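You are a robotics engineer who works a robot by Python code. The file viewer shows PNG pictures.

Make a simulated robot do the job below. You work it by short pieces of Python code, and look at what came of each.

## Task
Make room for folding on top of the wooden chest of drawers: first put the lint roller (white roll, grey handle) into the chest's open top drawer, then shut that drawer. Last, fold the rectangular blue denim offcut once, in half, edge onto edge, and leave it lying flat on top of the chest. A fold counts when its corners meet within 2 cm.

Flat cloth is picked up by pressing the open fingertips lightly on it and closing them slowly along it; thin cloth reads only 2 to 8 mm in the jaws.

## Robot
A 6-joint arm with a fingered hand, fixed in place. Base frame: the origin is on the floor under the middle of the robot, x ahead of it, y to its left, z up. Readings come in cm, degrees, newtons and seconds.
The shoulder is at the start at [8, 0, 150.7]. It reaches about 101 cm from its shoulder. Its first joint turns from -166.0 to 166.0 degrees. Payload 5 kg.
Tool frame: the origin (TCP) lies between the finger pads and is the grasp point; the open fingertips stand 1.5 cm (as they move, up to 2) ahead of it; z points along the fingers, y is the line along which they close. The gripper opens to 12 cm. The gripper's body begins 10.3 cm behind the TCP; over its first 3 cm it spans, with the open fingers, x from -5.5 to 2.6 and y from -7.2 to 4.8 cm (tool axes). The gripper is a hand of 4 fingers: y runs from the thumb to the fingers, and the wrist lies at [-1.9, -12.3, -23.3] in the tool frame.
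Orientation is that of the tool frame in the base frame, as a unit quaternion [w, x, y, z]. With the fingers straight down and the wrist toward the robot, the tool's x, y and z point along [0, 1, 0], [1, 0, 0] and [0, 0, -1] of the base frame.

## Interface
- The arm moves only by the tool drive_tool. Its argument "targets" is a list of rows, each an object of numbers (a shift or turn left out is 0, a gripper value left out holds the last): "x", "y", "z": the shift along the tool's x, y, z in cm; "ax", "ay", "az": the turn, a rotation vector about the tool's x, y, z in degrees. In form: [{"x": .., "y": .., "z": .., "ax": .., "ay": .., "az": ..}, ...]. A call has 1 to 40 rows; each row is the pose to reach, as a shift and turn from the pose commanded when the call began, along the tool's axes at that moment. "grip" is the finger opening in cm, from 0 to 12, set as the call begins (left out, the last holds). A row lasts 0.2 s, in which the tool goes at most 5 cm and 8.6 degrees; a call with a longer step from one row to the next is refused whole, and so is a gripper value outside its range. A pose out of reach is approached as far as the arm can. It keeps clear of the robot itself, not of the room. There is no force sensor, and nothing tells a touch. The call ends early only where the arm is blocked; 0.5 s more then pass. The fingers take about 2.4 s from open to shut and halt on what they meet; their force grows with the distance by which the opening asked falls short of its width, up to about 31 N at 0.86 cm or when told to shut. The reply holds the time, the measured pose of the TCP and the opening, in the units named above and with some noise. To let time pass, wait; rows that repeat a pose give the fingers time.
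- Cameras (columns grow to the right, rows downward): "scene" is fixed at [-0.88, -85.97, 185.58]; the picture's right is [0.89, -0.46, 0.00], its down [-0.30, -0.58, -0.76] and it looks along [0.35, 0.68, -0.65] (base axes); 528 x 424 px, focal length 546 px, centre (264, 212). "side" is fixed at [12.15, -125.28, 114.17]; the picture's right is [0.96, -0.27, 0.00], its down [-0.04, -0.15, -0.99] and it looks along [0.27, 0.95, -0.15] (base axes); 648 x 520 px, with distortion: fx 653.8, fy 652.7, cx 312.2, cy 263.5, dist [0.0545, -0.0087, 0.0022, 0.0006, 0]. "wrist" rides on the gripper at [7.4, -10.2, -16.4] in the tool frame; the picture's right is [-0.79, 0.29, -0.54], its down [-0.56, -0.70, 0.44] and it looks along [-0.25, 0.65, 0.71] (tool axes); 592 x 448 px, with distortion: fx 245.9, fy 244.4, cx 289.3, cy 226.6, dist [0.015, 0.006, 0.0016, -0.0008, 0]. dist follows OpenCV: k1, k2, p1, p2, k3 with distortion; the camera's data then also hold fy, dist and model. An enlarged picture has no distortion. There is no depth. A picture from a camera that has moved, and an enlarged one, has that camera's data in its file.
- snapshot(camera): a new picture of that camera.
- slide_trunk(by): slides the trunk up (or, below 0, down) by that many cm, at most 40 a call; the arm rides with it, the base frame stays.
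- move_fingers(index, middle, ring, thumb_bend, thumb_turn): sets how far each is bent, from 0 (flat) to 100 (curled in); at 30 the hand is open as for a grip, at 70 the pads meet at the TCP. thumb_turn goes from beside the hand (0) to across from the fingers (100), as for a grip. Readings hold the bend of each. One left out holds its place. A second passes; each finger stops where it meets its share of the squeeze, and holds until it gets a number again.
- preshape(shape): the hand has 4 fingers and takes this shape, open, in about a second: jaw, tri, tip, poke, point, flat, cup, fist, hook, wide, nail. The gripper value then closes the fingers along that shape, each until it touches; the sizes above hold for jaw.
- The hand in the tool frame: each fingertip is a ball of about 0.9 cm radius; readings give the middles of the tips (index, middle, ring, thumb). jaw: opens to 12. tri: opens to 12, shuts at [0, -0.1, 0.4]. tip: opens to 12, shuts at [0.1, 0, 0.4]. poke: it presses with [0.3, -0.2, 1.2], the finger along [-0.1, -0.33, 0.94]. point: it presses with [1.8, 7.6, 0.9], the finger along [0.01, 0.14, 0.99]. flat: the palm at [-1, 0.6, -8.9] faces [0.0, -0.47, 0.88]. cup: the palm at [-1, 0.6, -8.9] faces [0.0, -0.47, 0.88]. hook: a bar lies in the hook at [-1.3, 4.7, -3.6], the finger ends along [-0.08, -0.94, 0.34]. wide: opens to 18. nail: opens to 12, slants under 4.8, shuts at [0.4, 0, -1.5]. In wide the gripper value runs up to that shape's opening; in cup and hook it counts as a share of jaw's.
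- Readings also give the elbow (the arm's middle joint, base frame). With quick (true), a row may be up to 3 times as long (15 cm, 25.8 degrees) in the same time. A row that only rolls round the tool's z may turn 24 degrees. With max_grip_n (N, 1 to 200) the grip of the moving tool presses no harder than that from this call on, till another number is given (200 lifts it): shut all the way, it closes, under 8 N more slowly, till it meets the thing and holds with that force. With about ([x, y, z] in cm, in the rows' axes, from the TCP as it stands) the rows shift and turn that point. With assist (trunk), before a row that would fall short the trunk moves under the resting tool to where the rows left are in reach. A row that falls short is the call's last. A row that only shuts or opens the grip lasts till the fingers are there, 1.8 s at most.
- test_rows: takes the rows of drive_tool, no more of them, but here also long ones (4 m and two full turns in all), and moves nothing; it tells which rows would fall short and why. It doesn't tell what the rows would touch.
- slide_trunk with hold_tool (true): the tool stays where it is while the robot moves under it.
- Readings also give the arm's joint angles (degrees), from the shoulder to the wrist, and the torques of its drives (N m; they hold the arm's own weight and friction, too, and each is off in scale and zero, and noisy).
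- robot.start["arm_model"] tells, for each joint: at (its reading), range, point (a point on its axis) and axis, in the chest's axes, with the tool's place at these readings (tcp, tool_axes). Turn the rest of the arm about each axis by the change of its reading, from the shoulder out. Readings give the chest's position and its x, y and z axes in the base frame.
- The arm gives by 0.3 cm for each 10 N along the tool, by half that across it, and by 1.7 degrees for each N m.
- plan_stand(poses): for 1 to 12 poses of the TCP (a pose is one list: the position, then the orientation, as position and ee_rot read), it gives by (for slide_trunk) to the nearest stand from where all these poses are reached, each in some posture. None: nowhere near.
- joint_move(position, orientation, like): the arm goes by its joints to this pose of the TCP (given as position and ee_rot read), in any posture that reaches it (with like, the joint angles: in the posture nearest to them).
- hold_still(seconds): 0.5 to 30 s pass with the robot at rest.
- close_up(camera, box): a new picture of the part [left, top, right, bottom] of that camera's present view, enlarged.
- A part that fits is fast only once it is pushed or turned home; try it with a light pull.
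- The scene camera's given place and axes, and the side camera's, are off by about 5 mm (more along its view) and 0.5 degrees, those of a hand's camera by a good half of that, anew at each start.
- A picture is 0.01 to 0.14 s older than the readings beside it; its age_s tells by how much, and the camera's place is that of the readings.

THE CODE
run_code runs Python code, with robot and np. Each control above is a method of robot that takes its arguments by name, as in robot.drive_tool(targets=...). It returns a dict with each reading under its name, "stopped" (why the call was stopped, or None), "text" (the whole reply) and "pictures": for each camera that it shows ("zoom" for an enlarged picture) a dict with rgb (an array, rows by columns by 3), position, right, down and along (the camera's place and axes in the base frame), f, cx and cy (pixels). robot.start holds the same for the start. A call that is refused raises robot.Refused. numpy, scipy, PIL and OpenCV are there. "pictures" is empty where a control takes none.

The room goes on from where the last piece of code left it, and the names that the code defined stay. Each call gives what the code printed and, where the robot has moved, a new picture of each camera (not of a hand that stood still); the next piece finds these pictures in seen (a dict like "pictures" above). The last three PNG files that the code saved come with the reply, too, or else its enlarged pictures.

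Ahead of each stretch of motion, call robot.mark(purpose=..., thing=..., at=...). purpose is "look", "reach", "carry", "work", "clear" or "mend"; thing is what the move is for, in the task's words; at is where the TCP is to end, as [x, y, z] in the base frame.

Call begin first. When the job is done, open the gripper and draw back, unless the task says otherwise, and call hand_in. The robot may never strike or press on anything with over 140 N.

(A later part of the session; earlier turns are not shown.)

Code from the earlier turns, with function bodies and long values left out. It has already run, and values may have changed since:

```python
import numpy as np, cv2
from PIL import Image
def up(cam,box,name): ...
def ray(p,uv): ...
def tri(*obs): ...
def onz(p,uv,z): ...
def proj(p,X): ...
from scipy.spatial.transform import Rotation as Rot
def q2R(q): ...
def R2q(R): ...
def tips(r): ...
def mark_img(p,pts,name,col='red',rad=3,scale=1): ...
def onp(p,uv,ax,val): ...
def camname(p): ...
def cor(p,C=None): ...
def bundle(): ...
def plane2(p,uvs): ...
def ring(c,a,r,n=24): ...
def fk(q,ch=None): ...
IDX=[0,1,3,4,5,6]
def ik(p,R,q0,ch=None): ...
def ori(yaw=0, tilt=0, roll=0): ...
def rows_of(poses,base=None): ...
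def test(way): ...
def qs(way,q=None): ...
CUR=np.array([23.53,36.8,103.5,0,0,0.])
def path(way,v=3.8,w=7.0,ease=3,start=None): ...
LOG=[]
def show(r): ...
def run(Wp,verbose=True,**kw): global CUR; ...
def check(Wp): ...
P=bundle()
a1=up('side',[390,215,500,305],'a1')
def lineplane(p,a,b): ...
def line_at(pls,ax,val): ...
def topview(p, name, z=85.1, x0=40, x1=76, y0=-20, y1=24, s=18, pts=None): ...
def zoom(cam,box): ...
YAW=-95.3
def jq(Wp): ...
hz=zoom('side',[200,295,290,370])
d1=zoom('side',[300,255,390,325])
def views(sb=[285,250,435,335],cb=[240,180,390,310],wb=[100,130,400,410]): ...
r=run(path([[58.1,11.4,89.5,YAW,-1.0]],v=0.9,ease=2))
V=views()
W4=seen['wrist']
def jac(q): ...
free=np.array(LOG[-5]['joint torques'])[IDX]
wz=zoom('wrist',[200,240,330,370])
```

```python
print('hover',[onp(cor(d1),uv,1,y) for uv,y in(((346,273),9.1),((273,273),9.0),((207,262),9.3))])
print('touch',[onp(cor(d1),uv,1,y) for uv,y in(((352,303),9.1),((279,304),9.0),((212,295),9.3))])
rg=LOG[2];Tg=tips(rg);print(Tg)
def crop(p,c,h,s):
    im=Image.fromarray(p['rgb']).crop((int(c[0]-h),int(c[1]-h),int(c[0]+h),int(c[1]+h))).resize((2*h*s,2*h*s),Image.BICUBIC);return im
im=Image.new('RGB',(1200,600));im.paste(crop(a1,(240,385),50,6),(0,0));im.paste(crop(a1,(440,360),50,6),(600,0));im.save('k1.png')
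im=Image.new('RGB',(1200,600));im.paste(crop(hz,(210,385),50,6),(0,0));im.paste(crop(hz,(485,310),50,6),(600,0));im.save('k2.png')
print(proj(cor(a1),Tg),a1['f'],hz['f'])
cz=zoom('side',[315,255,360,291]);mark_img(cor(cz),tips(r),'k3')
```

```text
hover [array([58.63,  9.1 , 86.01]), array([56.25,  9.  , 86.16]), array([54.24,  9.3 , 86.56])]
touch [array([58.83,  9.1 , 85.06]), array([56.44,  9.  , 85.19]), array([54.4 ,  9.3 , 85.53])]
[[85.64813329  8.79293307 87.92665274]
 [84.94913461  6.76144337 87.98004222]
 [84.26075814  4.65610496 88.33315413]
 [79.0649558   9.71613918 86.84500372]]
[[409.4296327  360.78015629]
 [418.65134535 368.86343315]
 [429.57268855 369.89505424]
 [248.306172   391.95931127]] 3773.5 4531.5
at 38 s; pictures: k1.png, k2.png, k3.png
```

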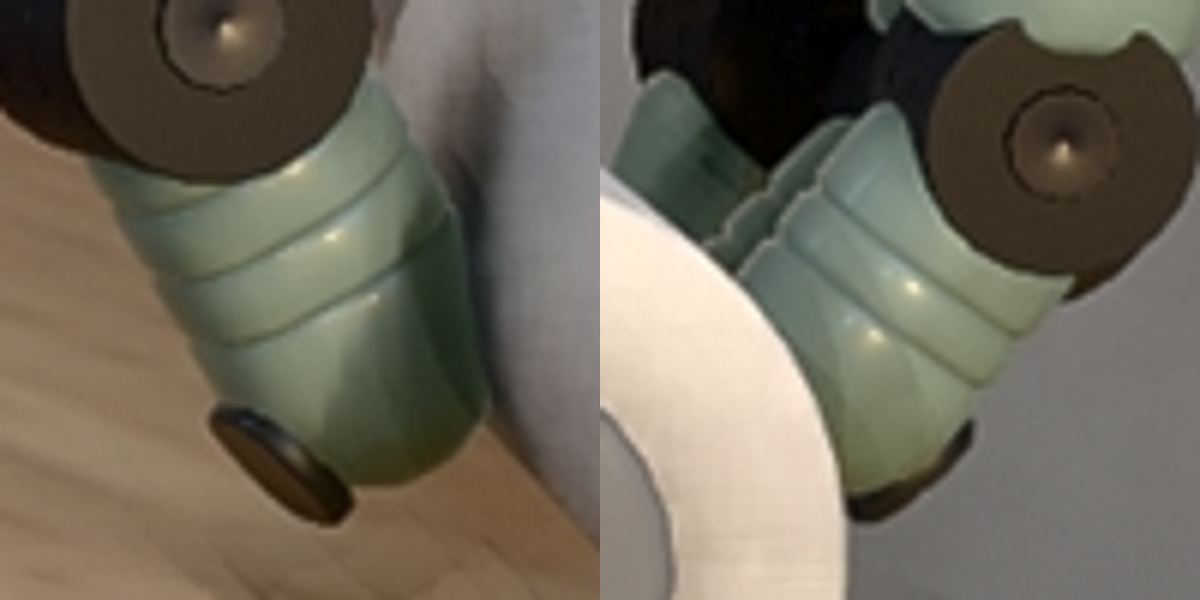

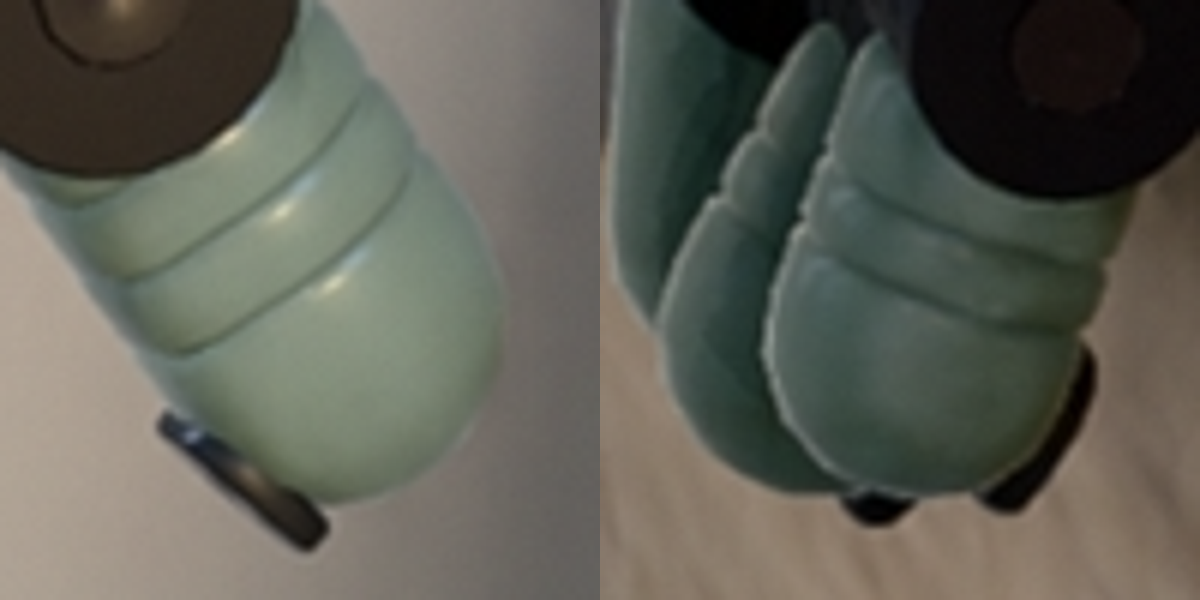

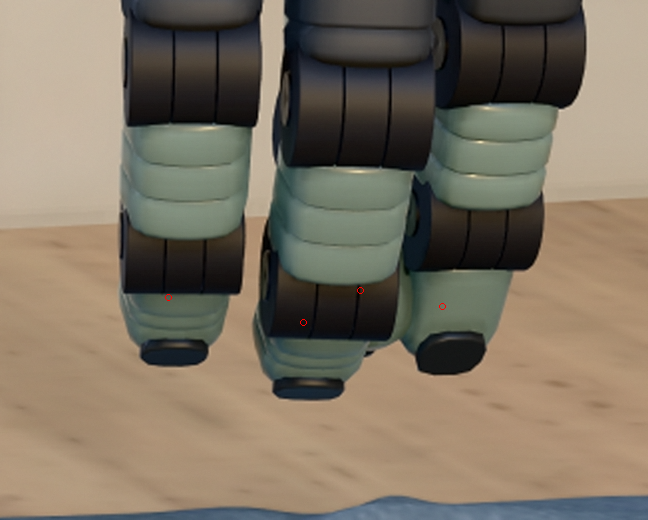

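```python
YAW=-95.0;ey=ori(YAW)[:,1];ex=ori(YAW)[:,0]
TH=np.array([58.1,14.85,0]);C=TH+ey*4.15
print(C)
Wp=np.vstack([path([[C[0],C[1],87.7,YAW,-0.4,1.5]],v=0.33,ease=1),path([[C[0],C[1],86.12,YAW,-0.4,1.5]],v=0.5,ease=1,start=[C[0],C[1],87.7,YAW,-0.4,1.5])]);print(len(Wp))
robot.mark(purpose='mend',thing='blue denim offcut',at=[float(C[0]),float(C[1]),86.12])
r=run(Wp,grip=6.2)
def force(rr):
    J=jac(rr['joint angles']);dt=np.array(rr['joint torques'])[IDX]-free
    sg=np.array([.35,.5,.35,.1,.1,.04])
    return np.linalg.lstsq(J[:,:3]/sg[:,None],-dt/sg,rcond=None)[0].round(1)
print(force(r));print(tips(r))
V=views(sb=[310,265,370,313],cb=[260,190,340,254],wb=[190,200,370,370])
```

```text
[57.73830367 10.715792    0.        ]
10
clock 40.8
stopped None
position [57.79, 10.8, 86.55]
ee_rot [0.001, 0.999, -0.044, 0.013]
width 6.17
bend [49.0, 50.0, 49.0, 48.0, 100.0]
fingertips [[0.75, 4.03, 0.49], [-1.5, 3.96, 0.46], [-3.56, 4.07, 0.09], [0.04, -4.25, 0.31]]
joint angles [-25.7, 23.5, 0.0, 64.1, -33.1, -104.9, 117.4]
joint torques [0.29, 15.48, 0.57, 7.11, -0.16, 0.57, 0.21]
chest position [-0.14, -0.05, 150.75]
cmd [ 57.74  10.72  86.12 -95.    -0.4    1.5 ] err [0.05 0.08 0.43] [-0.45  0.05 -0.04]
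[-2.2 -0.4  9.5]
[[58.1951734   6.71816369 86.08315224]
 [55.96002339  6.98570913 86.05444904]
 [53.88944612  7.05832343 86.37073521]
 [58.21155193 15.02904828 86.23751865]]
at 41 s; pictures: scene, wrist, side, v1.png, v2.png, v3.png
```

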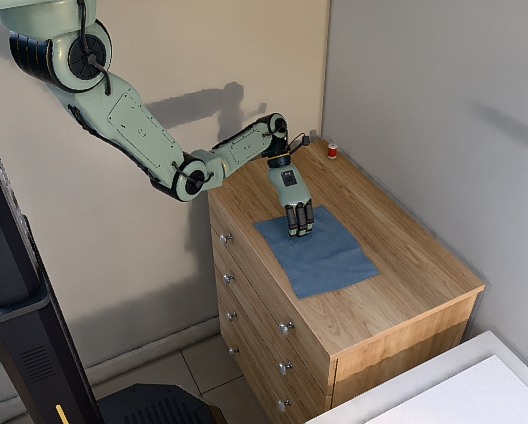

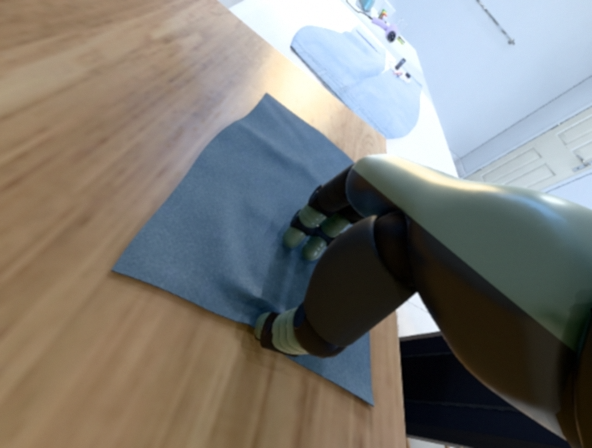

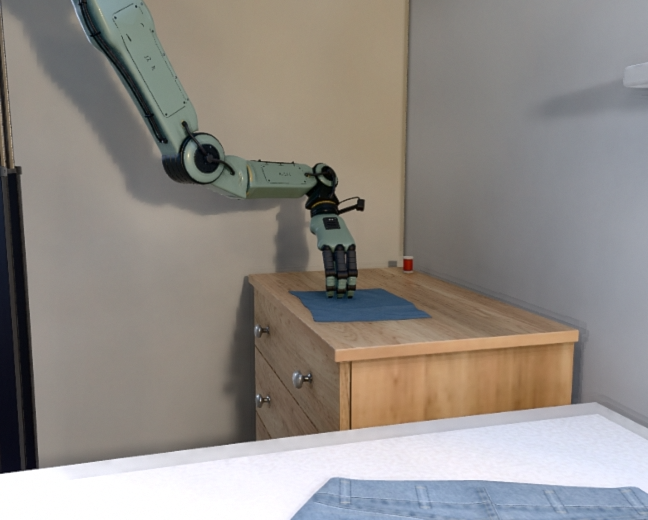

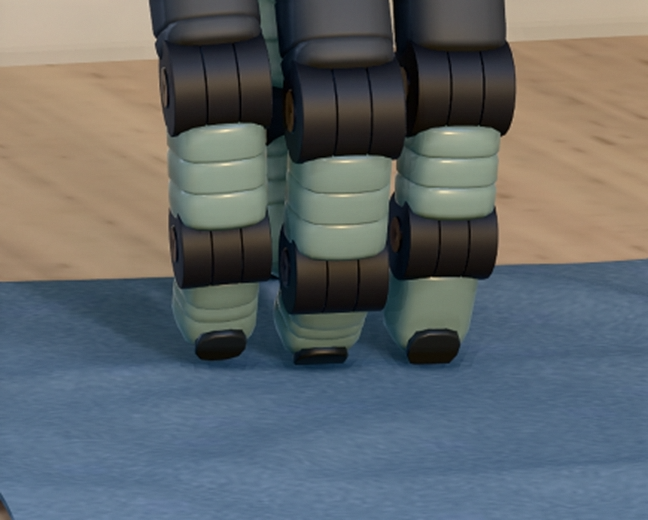

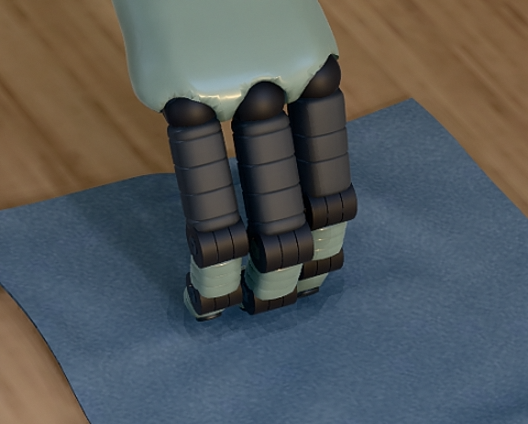

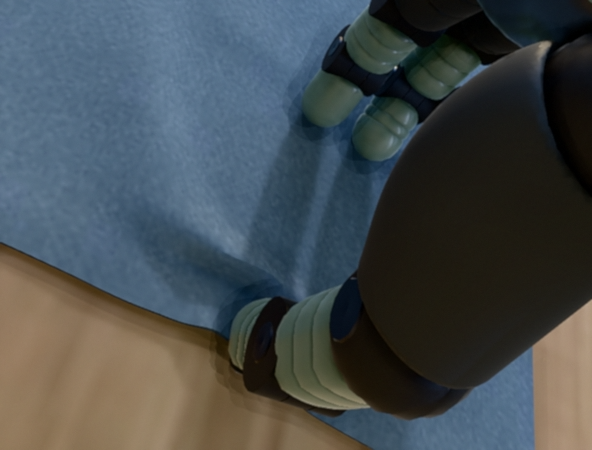

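```python
e=CUR.copy();e[:3]+=ey*1.3;e[2]=86.17
r=run(np.linspace(CUR,e,6)[1:],grip=3.4,max_grip_n=7.5)
print(force(r));print(tips(r))
V=views(sb=[295,255,385,327],cb=[250,185,350,265],wb=[170,190,370,370])
```

```text
clock 42.3
stopped None
position [57.68, 9.38, 86.54]
ee_rot [-0.001, 0.999, -0.044, 0.013]
width 3.2
bend [62.0, 61.0, 62.0, 60.0, 100.0]
fingertips [[0.78, 2.18, 0.45], [-1.34, 2.45, 0.4], [-3.6, 2.13, 0.09], [0.13, -2.1, 0.23]]
joint angles [-24.3, 22.4, 0.0, 66.0, -33.4, -104.6, 115.9]
joint torques [-0.28, 15.19, 0.7, 7.45, -0.03, 0.15, 0.11]
chest position [-0.1, -0.05, 150.74]
cmd [ 57.63   9.42  86.17 -95.    -0.4    1.5 ] err [ 0.05 -0.04  0.37] [-0.22  0.04 -0.04]
[-0.5 -1.1  7.8]
[[58.27687221  7.14024437 86.10349308]
 [56.14076682  7.05765616 86.09775538]
 [53.91032256  7.57487052 86.35015922]
 [57.99998723 11.46063115 86.32004051]]
at 43 s; pictures: scene, wrist, side, v1.png, v2.png, v3.png
```

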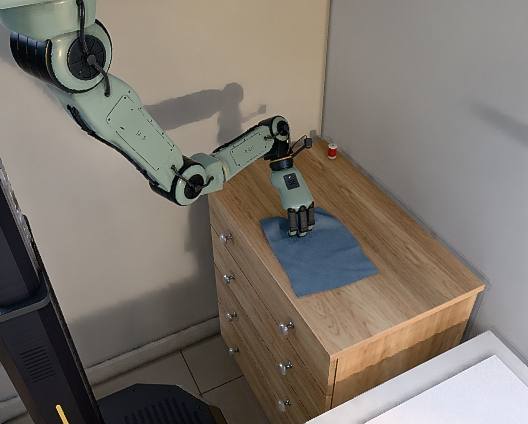

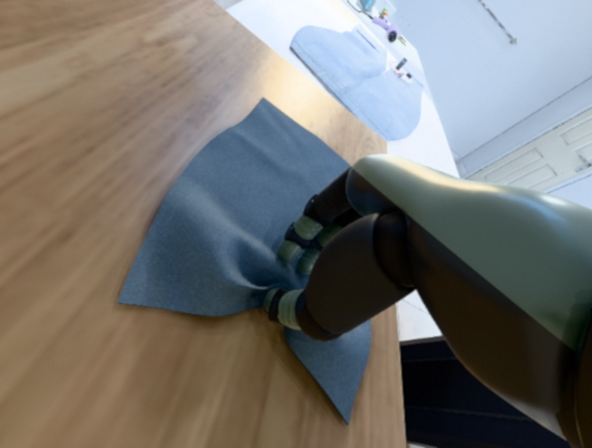

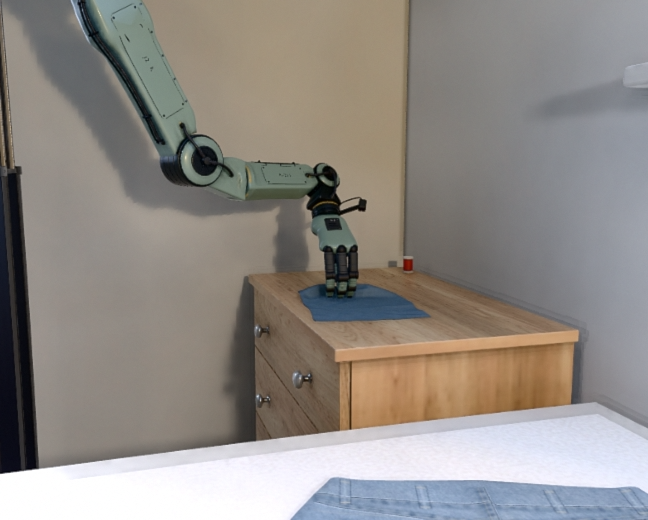

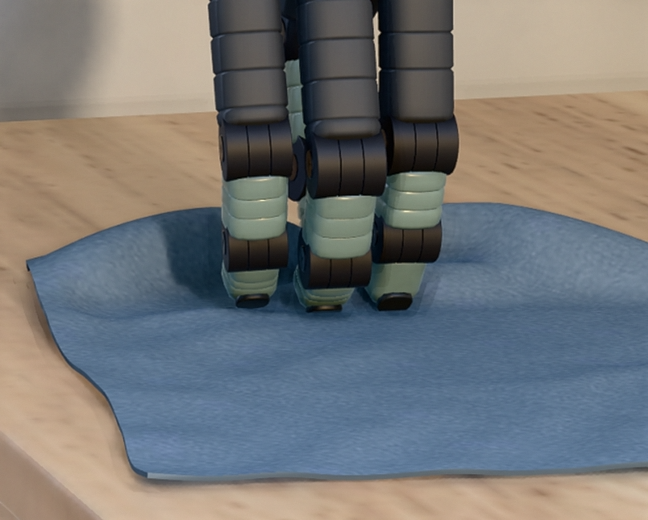

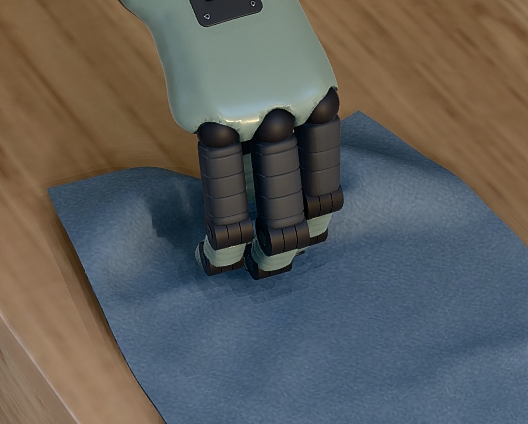

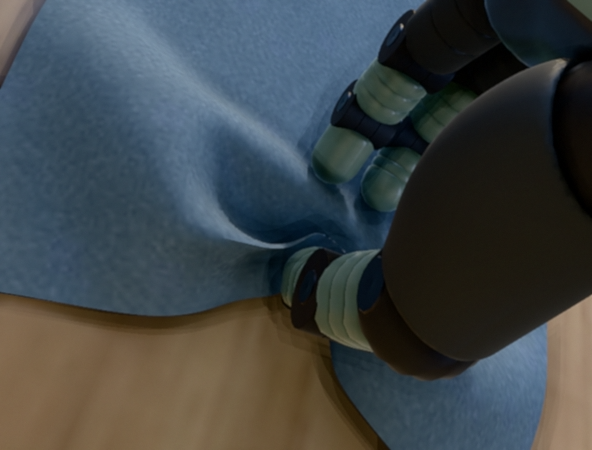

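```python
wz=zoom('wrist',[225,235,325,311]);im=wz['rgb'].astype(float);im=np.clip((im/255)**0.6*300,0,255).astype(np.uint8);Image.fromarray(im).resize((1184,900),Image.BICUBIC).save('wz.png')
cz=zoom('side',[318,272,366,310]);Image.fromarray(cz['rgb']).save('cz.png')
print(robot.hold_still.__doc__)
```

```text
None
at 43 s; pictures: wz.png, cz.png
```

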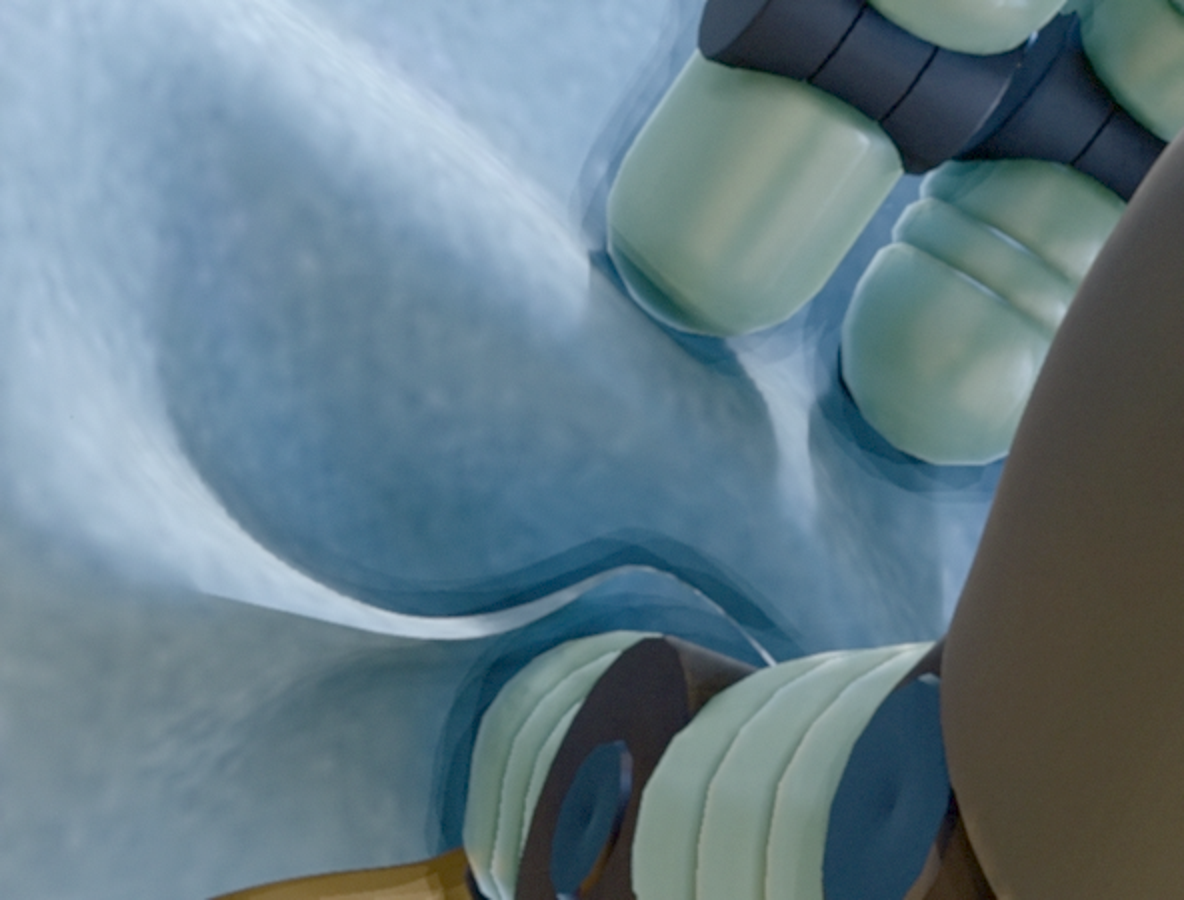

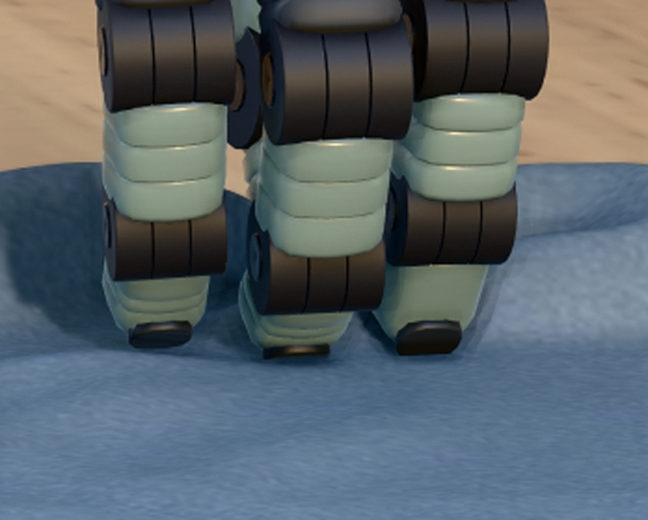

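```python
e=CUR.copy();e[:3]+=ey*1.2;e[2]=86.25
r=run(np.vstack([np.linspace(CUR,e,6)[1:],[e]*4]),grip=0,max_grip_n=7.5)
print(force(r));print(tips(r))
V=views(sb=[295,255,385,327],cb=[250,185,350,265],wb=[200,220,350,334])
```

```text
clock 45.0
stopped None
position [57.45, 8.14, 86.41]
ee_rot [-0.003, 0.999, -0.043, 0.013]
width 1.19
bend [70.0, 68.0, 69.0, 67.0, 100.0]
fingertips [[0.86, 1.21, 0.41], [-1.45, 1.38, 0.34], [-3.56, 1.09, 0.1], [0.11, -1.03, 0.16]]
joint angles [-23.0, 21.1, 0.0, 68.0, -33.6, -104.5, 114.4]
joint torques [-0.33, 15.72, 0.42, 8.33, -0.58, -0.01, 0.19]
chest position [-0.08, 0.02, 150.82]
cmd [ 57.52   8.23  86.25 -95.    -0.4    1.5 ] err [-0.07 -0.09  0.16] [0.01 0.03 0.08]
[-0.5 -0.3  5.1]
[[58.2134253   6.86254429 86.01365582]
 [55.8963203   6.89147064 86.0230196 ]
 [53.81343226  7.36066086 86.21073734]
 [57.65216166  9.15749391 86.26021079]]
at 45 s; pictures: scene, wrist, side, v1.png, v2.png, v3.png
```

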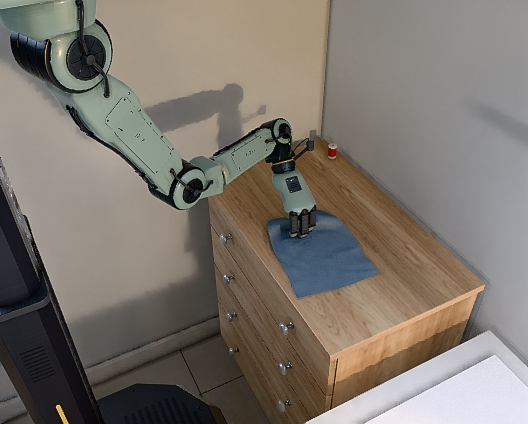

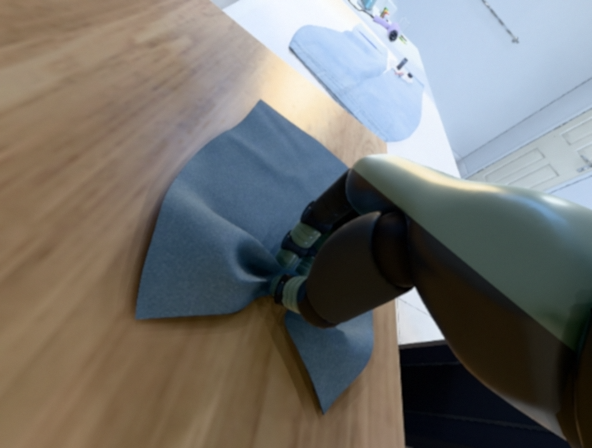

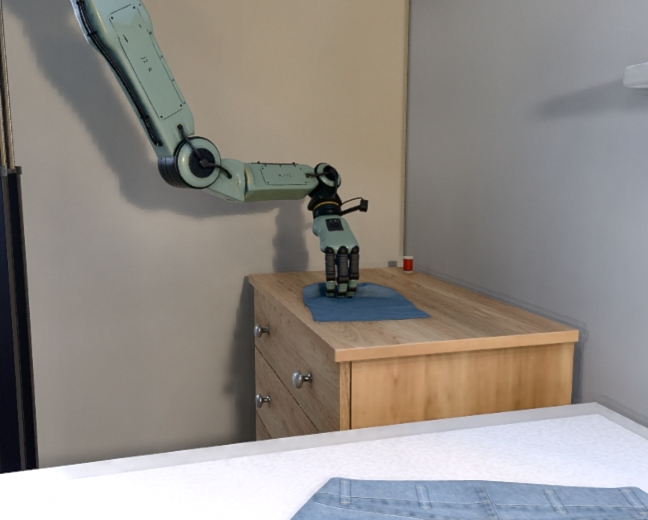

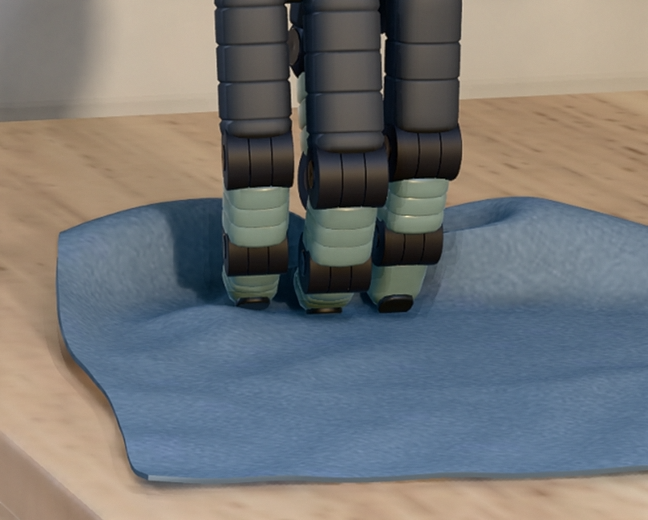

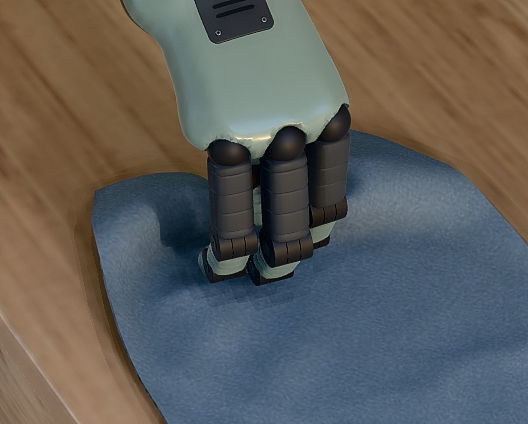

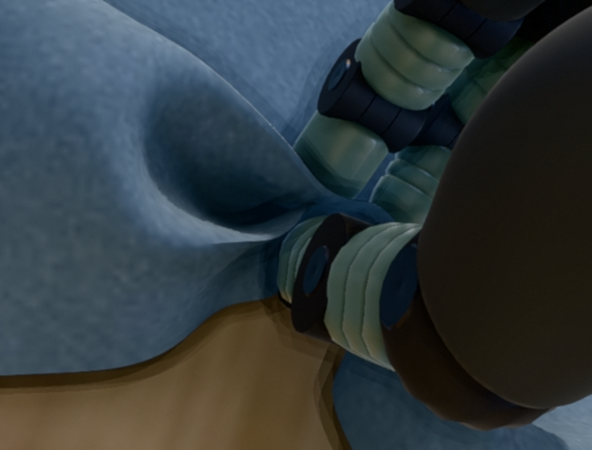

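```python
robot.mark(purpose='mend',thing='blue denim offcut',at=[57.85,12.1,87.4])
e=CUR.copy();e[:3]-=ey*2.9;e[2]=86.27
Wp=np.vstack([np.linspace(CUR,e,7)[1:],[e]])
r=run(Wp,grip=6.6,max_grip_n=12)
print(force(r));print(tips(r))
V=views(sb=[285,250,435,335],cb=[240,180,390,310],wb=[100,180,400,410])
```

```text
clock 46.9
stopped None
position [57.66, 11.08, 86.47]
ee_rot [0.003, 0.999, -0.043, 0.012]
width 6.66
bend [48.0, 48.0, 48.0, 48.0, 100.0]
fingertips [[0.81, 4.09, 0.48], [-1.35, 4.31, 0.37], [-3.65, 4.35, 0.05], [-0.02, -4.32, 0.29]]
joint angles [-26.1, 24.0, 0.0, 63.4, -33.2, -105.1, 117.7]
joint torques [-0.16, 15.7, 0.71, 7.48, 0.38, 0.44, 0.23]
chest position [-0.12, -0.09, 150.65]
cmd [ 57.77  11.11  86.27 -95.    -0.4    1.5 ] err [-0.11 -0.03  0.2 ] [-0.67  0.17  0.07]
[-1.3 -2.   9.1]
[[58.12647427  6.93229411 86.03007088]
 [55.95355817  6.89930265 86.08878357]
 [53.65169677  7.05913561 86.3531461 ]
 [58.01841632 15.38362623 86.15816829]]
at 47 s; pictures: scene, wrist, side, v1.png, v2.png, v3.png
```

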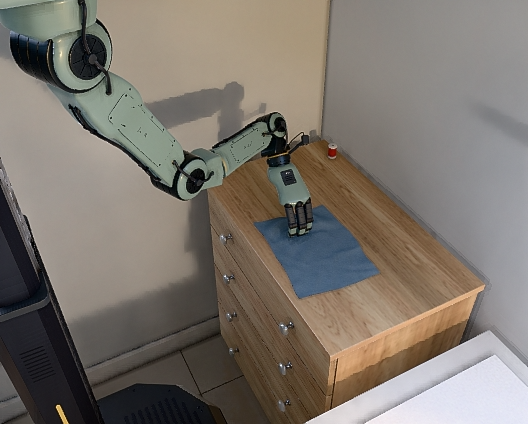

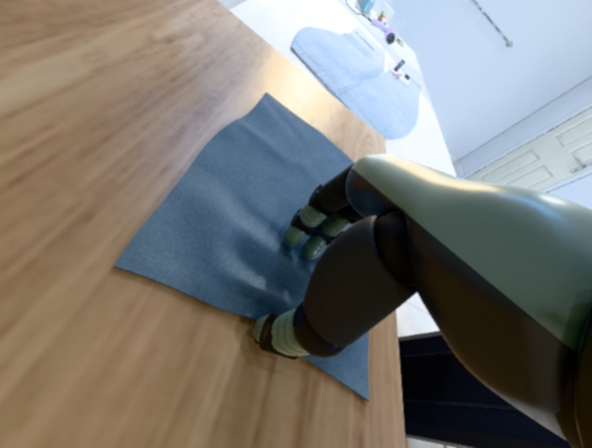

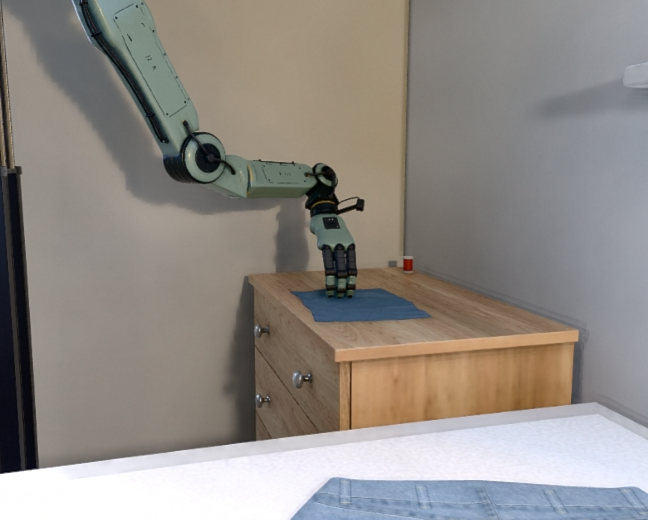

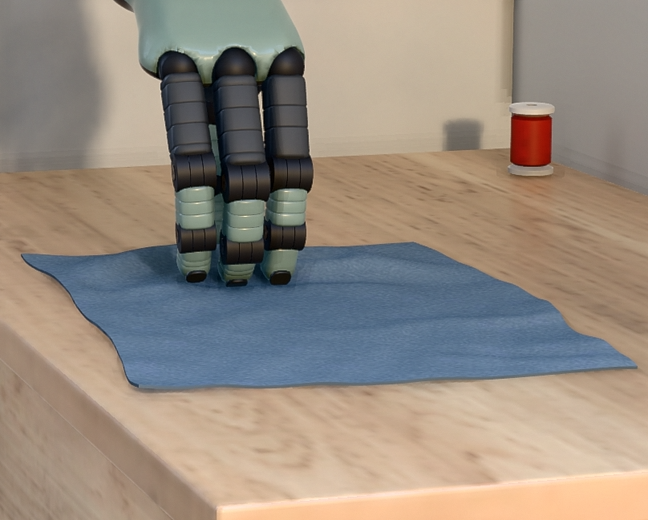

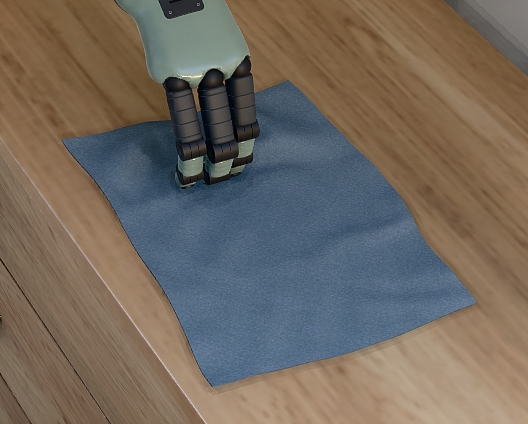

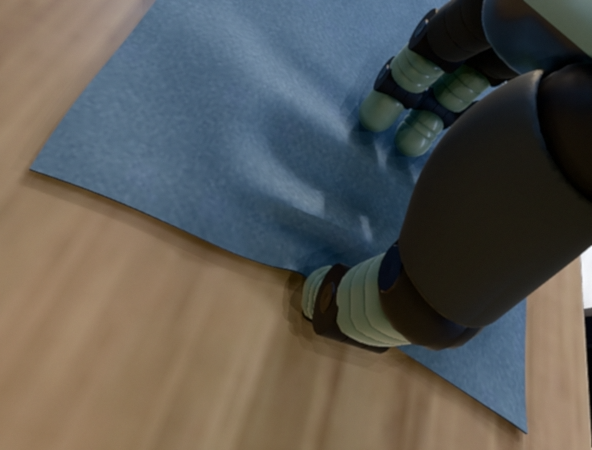

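```python
topview(V[2],'t1',pts=tips(r),x0=44,x1=72,y0=0,y1=20,s=30);topview(V[1],'t0',pts=[P[k] for k in('cFL','cBL','cBR','cFR')])
print([onz(cor(V[2]),uv,85.1) for uv in((30,169),(240,256),(298,272),(405,352),(527,433))])
```

```text
[array([68.73, 14.98, 85.1 ]), array([61.39, 14.89, 85.1 ]), array([59.07, 14.6 , 85.1 ]), array([53.76, 15.79, 85.1 ]), array([47.12, 16.93, 85.1 ])]
at 47 s; pictures: t1.png, t0.png
```

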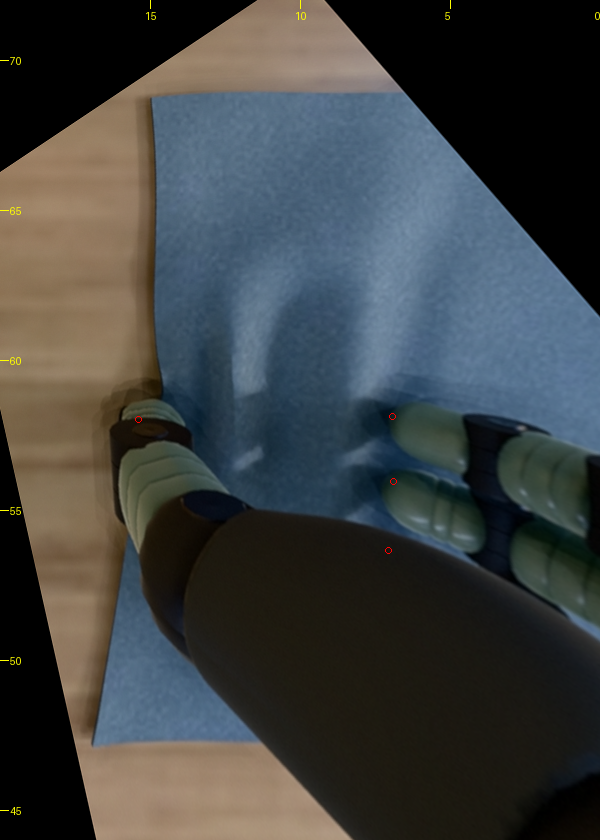

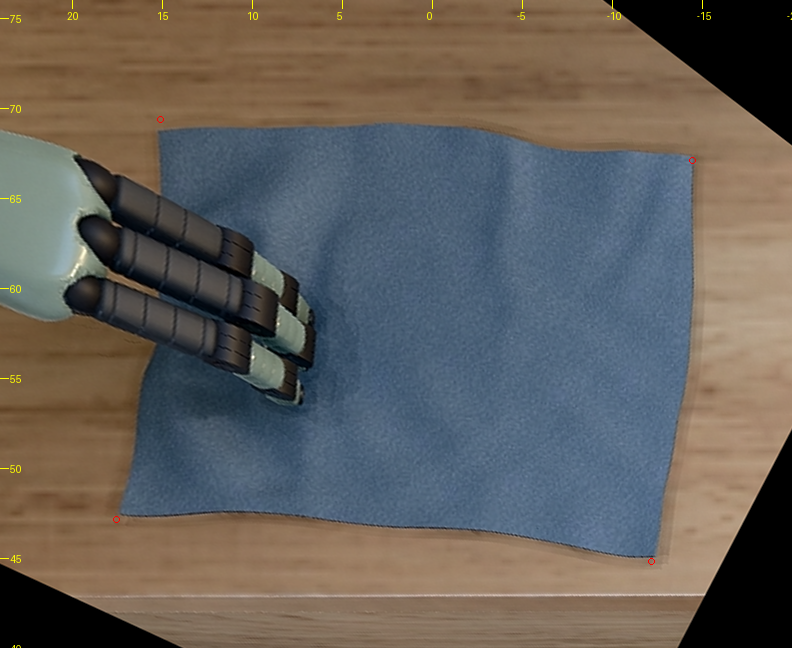

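```python
robot.mark(purpose='mend',thing='blue denim offcut',at=[57.7,11.3,86.2])
up_=[57.75,11.15,87.5,YAW,-0.4,1.5]
r=run([up_],verbose=False)
a=np.array([57.7,11.3,87.5,YAW,-0.4,1.5]);b=a.copy();b[2]=86.17
r=run(np.vstack([np.linspace(CUR,a,4)[1:],np.linspace(a,b,4)[1:]]),grip=3.7)
print(force(r));print(tips(r))
V=views(sb=[295,255,385,327],cb=[250,185,350,265],wb=[190,220,360,350])
```

```text
clock 50.4
stopped None
position [57.71, 11.35, 86.51]
ee_rot [-0.003, 0.999, -0.043, 0.013]
width 3.78
bend [58.0, 58.0, 57.0, 57.0, 100.0]
fingertips [[0.73, 2.7, 0.43], [-1.42, 2.69, 0.35], [-3.58, 2.78, -0.02], [-0.03, -2.88, 0.25]]
joint angles [-26.0, 23.8, 0.0, 63.9, -32.6, -104.8, 117.8]
joint torques [0.01, 15.04, 0.77, 6.62, -0.21, 0.25, 0.14]
chest position [-0.04, -0.09, 150.76]
cmd [ 57.7   11.3   86.17 -95.    -0.4    1.5 ] err [0.01 0.05 0.34] [0.01 0.03 0.08]
[-1.  -0.2  9. ]
[[58.21658254  8.59935714 86.07972337]
 [56.07401953  8.79380753 86.10447815]
 [53.90530645  8.88807541 86.41816137]
 [57.93387965 14.22309687 86.27979953]]
at 50 s; pictures: scene, wrist, side, v1.png, v2.png, v3.png
```

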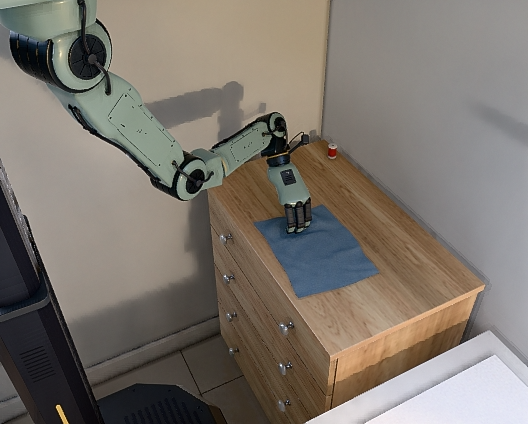

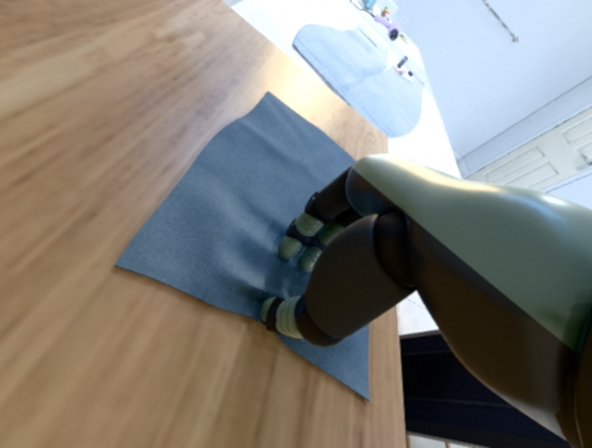

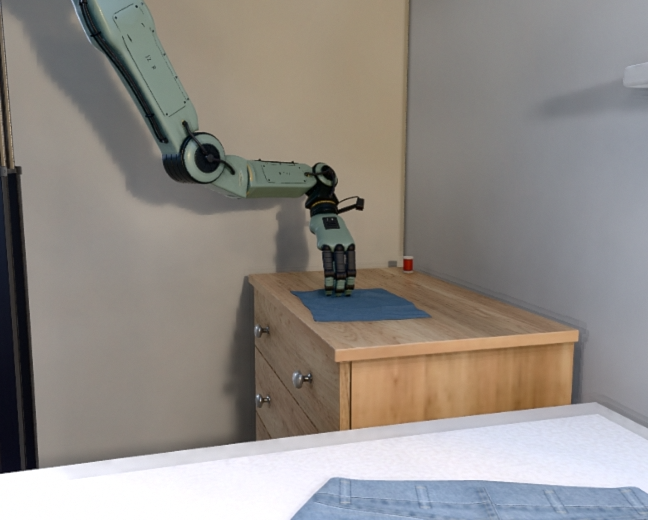

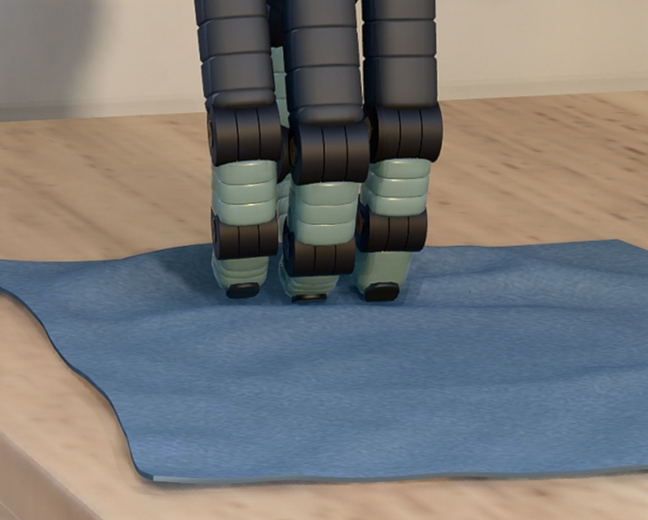

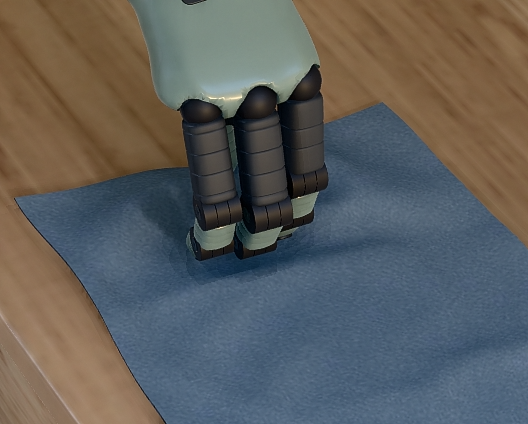

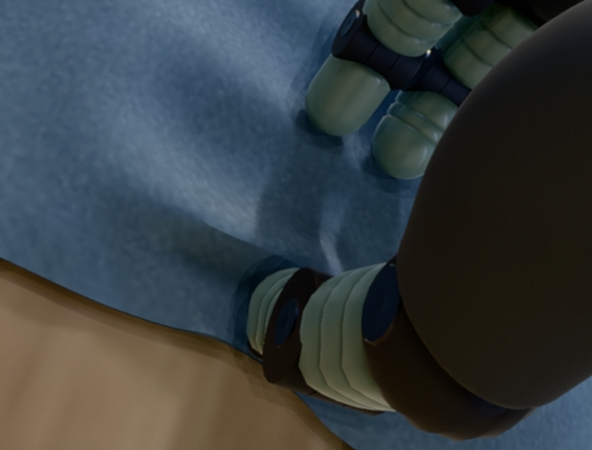

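```python
e=CUR.copy();e[:3]+=ey*1.55;e[2]=86.24
robot.mark(purpose='work',thing='blue denim offcut',at=[float(x) for x in e[:3]])
r=run(np.vstack([np.linspace(CUR,e,6)[1:],[e]*5]),grip=0,max_grip_n=7.5)
print(force(r));print(tips(r))
V=views(sb=[295,255,385,327],cb=[250,185,350,265],wb=[200,220,350,334])
```

```text
clock 52.7
stopped None
position [57.75, 9.82, 86.52]
ee_rot [-0.005, 0.999, -0.044, 0.014]
width 0.0
bend [70.0, 71.0, 71.0, 70.0, 100.0]
fingertips [[0.74, 0.49, 0.51], [-1.36, 0.45, 0.37], [-3.6, 0.2, 0.03], [0.01, -1.13, 0.42]]
joint angles [-24.5, 22.5, 0.0, 66.1, -33.0, -104.7, 116.0]
joint torques [0.68, 14.32, 0.6, 6.28, -0.65, -0.17, 0.16]
chest position [-0.02, -0.04, 150.75]
cmd [ 57.56   9.76  86.24 -95.    -0.4    1.5 ] err [0.19 0.06 0.28] [ 0.24 -0.1  -0.04]
[-0.2  1.8  8.3]
[[58.45833148  9.27123916 86.02509793]
 [56.36681774  9.49473637 86.10767681]
 [54.14864857  9.9379841  86.38866967]
 [57.87105521 10.94836624 86.11313974]]
at 53 s; pictures: scene, wrist, side, v1.png, v2.png, v3.png
```

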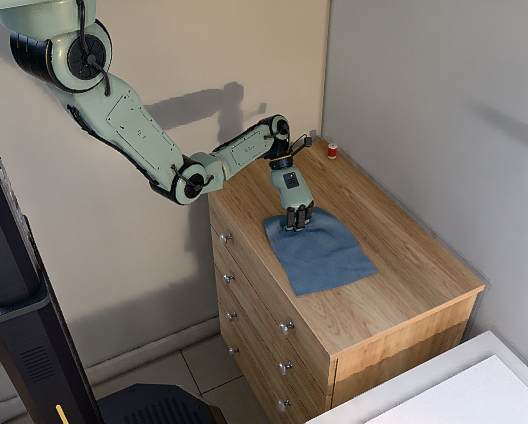

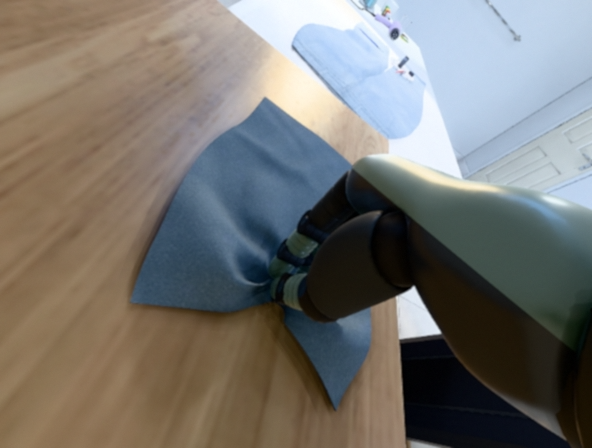

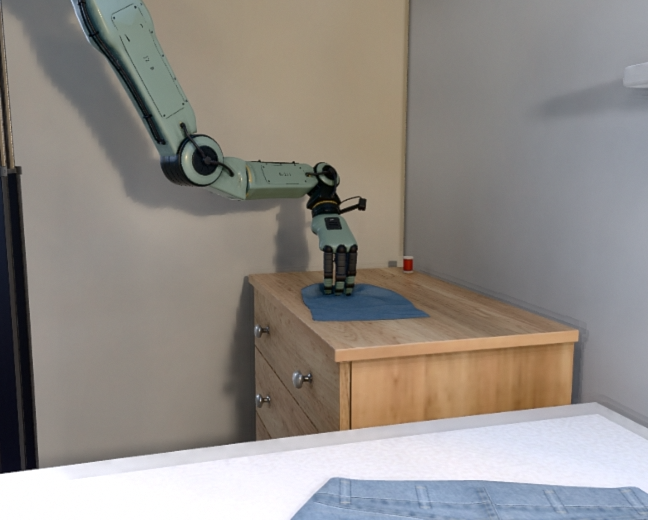

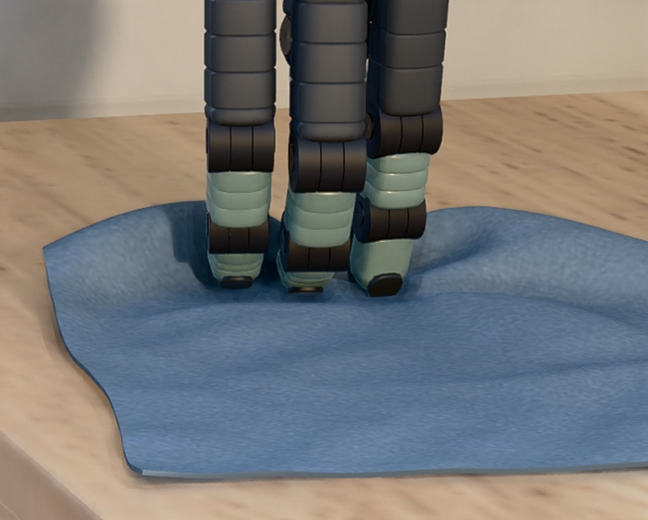

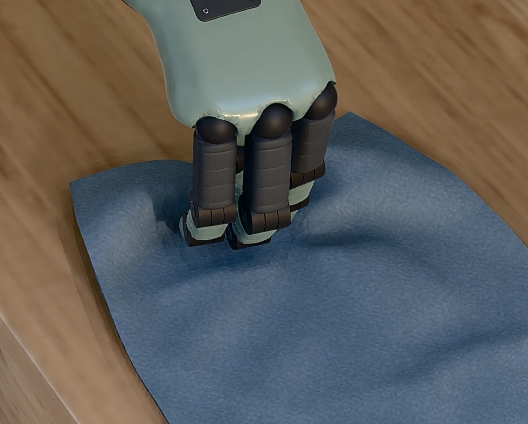

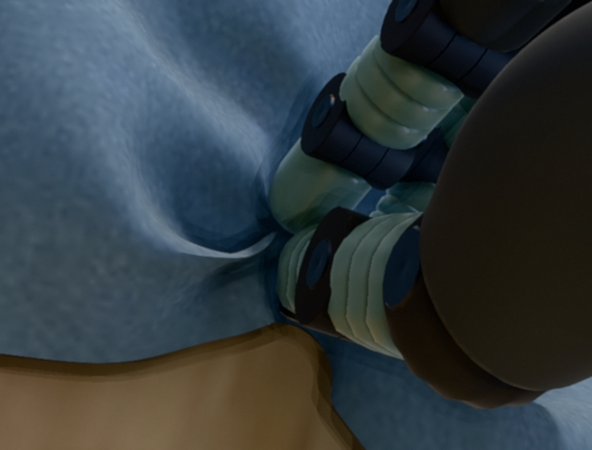

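```python
def bright(p,name,s=2,g=0.6):
    im=p['rgb'].astype(float);im=np.clip((im/255)**g*300,0,255).astype(np.uint8);im=Image.fromarray(im);im.resize((im.width*s,im.height*s),Image.BICUBIC).save(name+'.png')
wz=zoom('wrist',[245,248,320,305]);bright(wz,'wz')
cz=zoom('side',[316,272,360,307]);bright(cz,'cz',2,0.8)
```

```text
at 53 s; pictures: wz.png, cz.png
```

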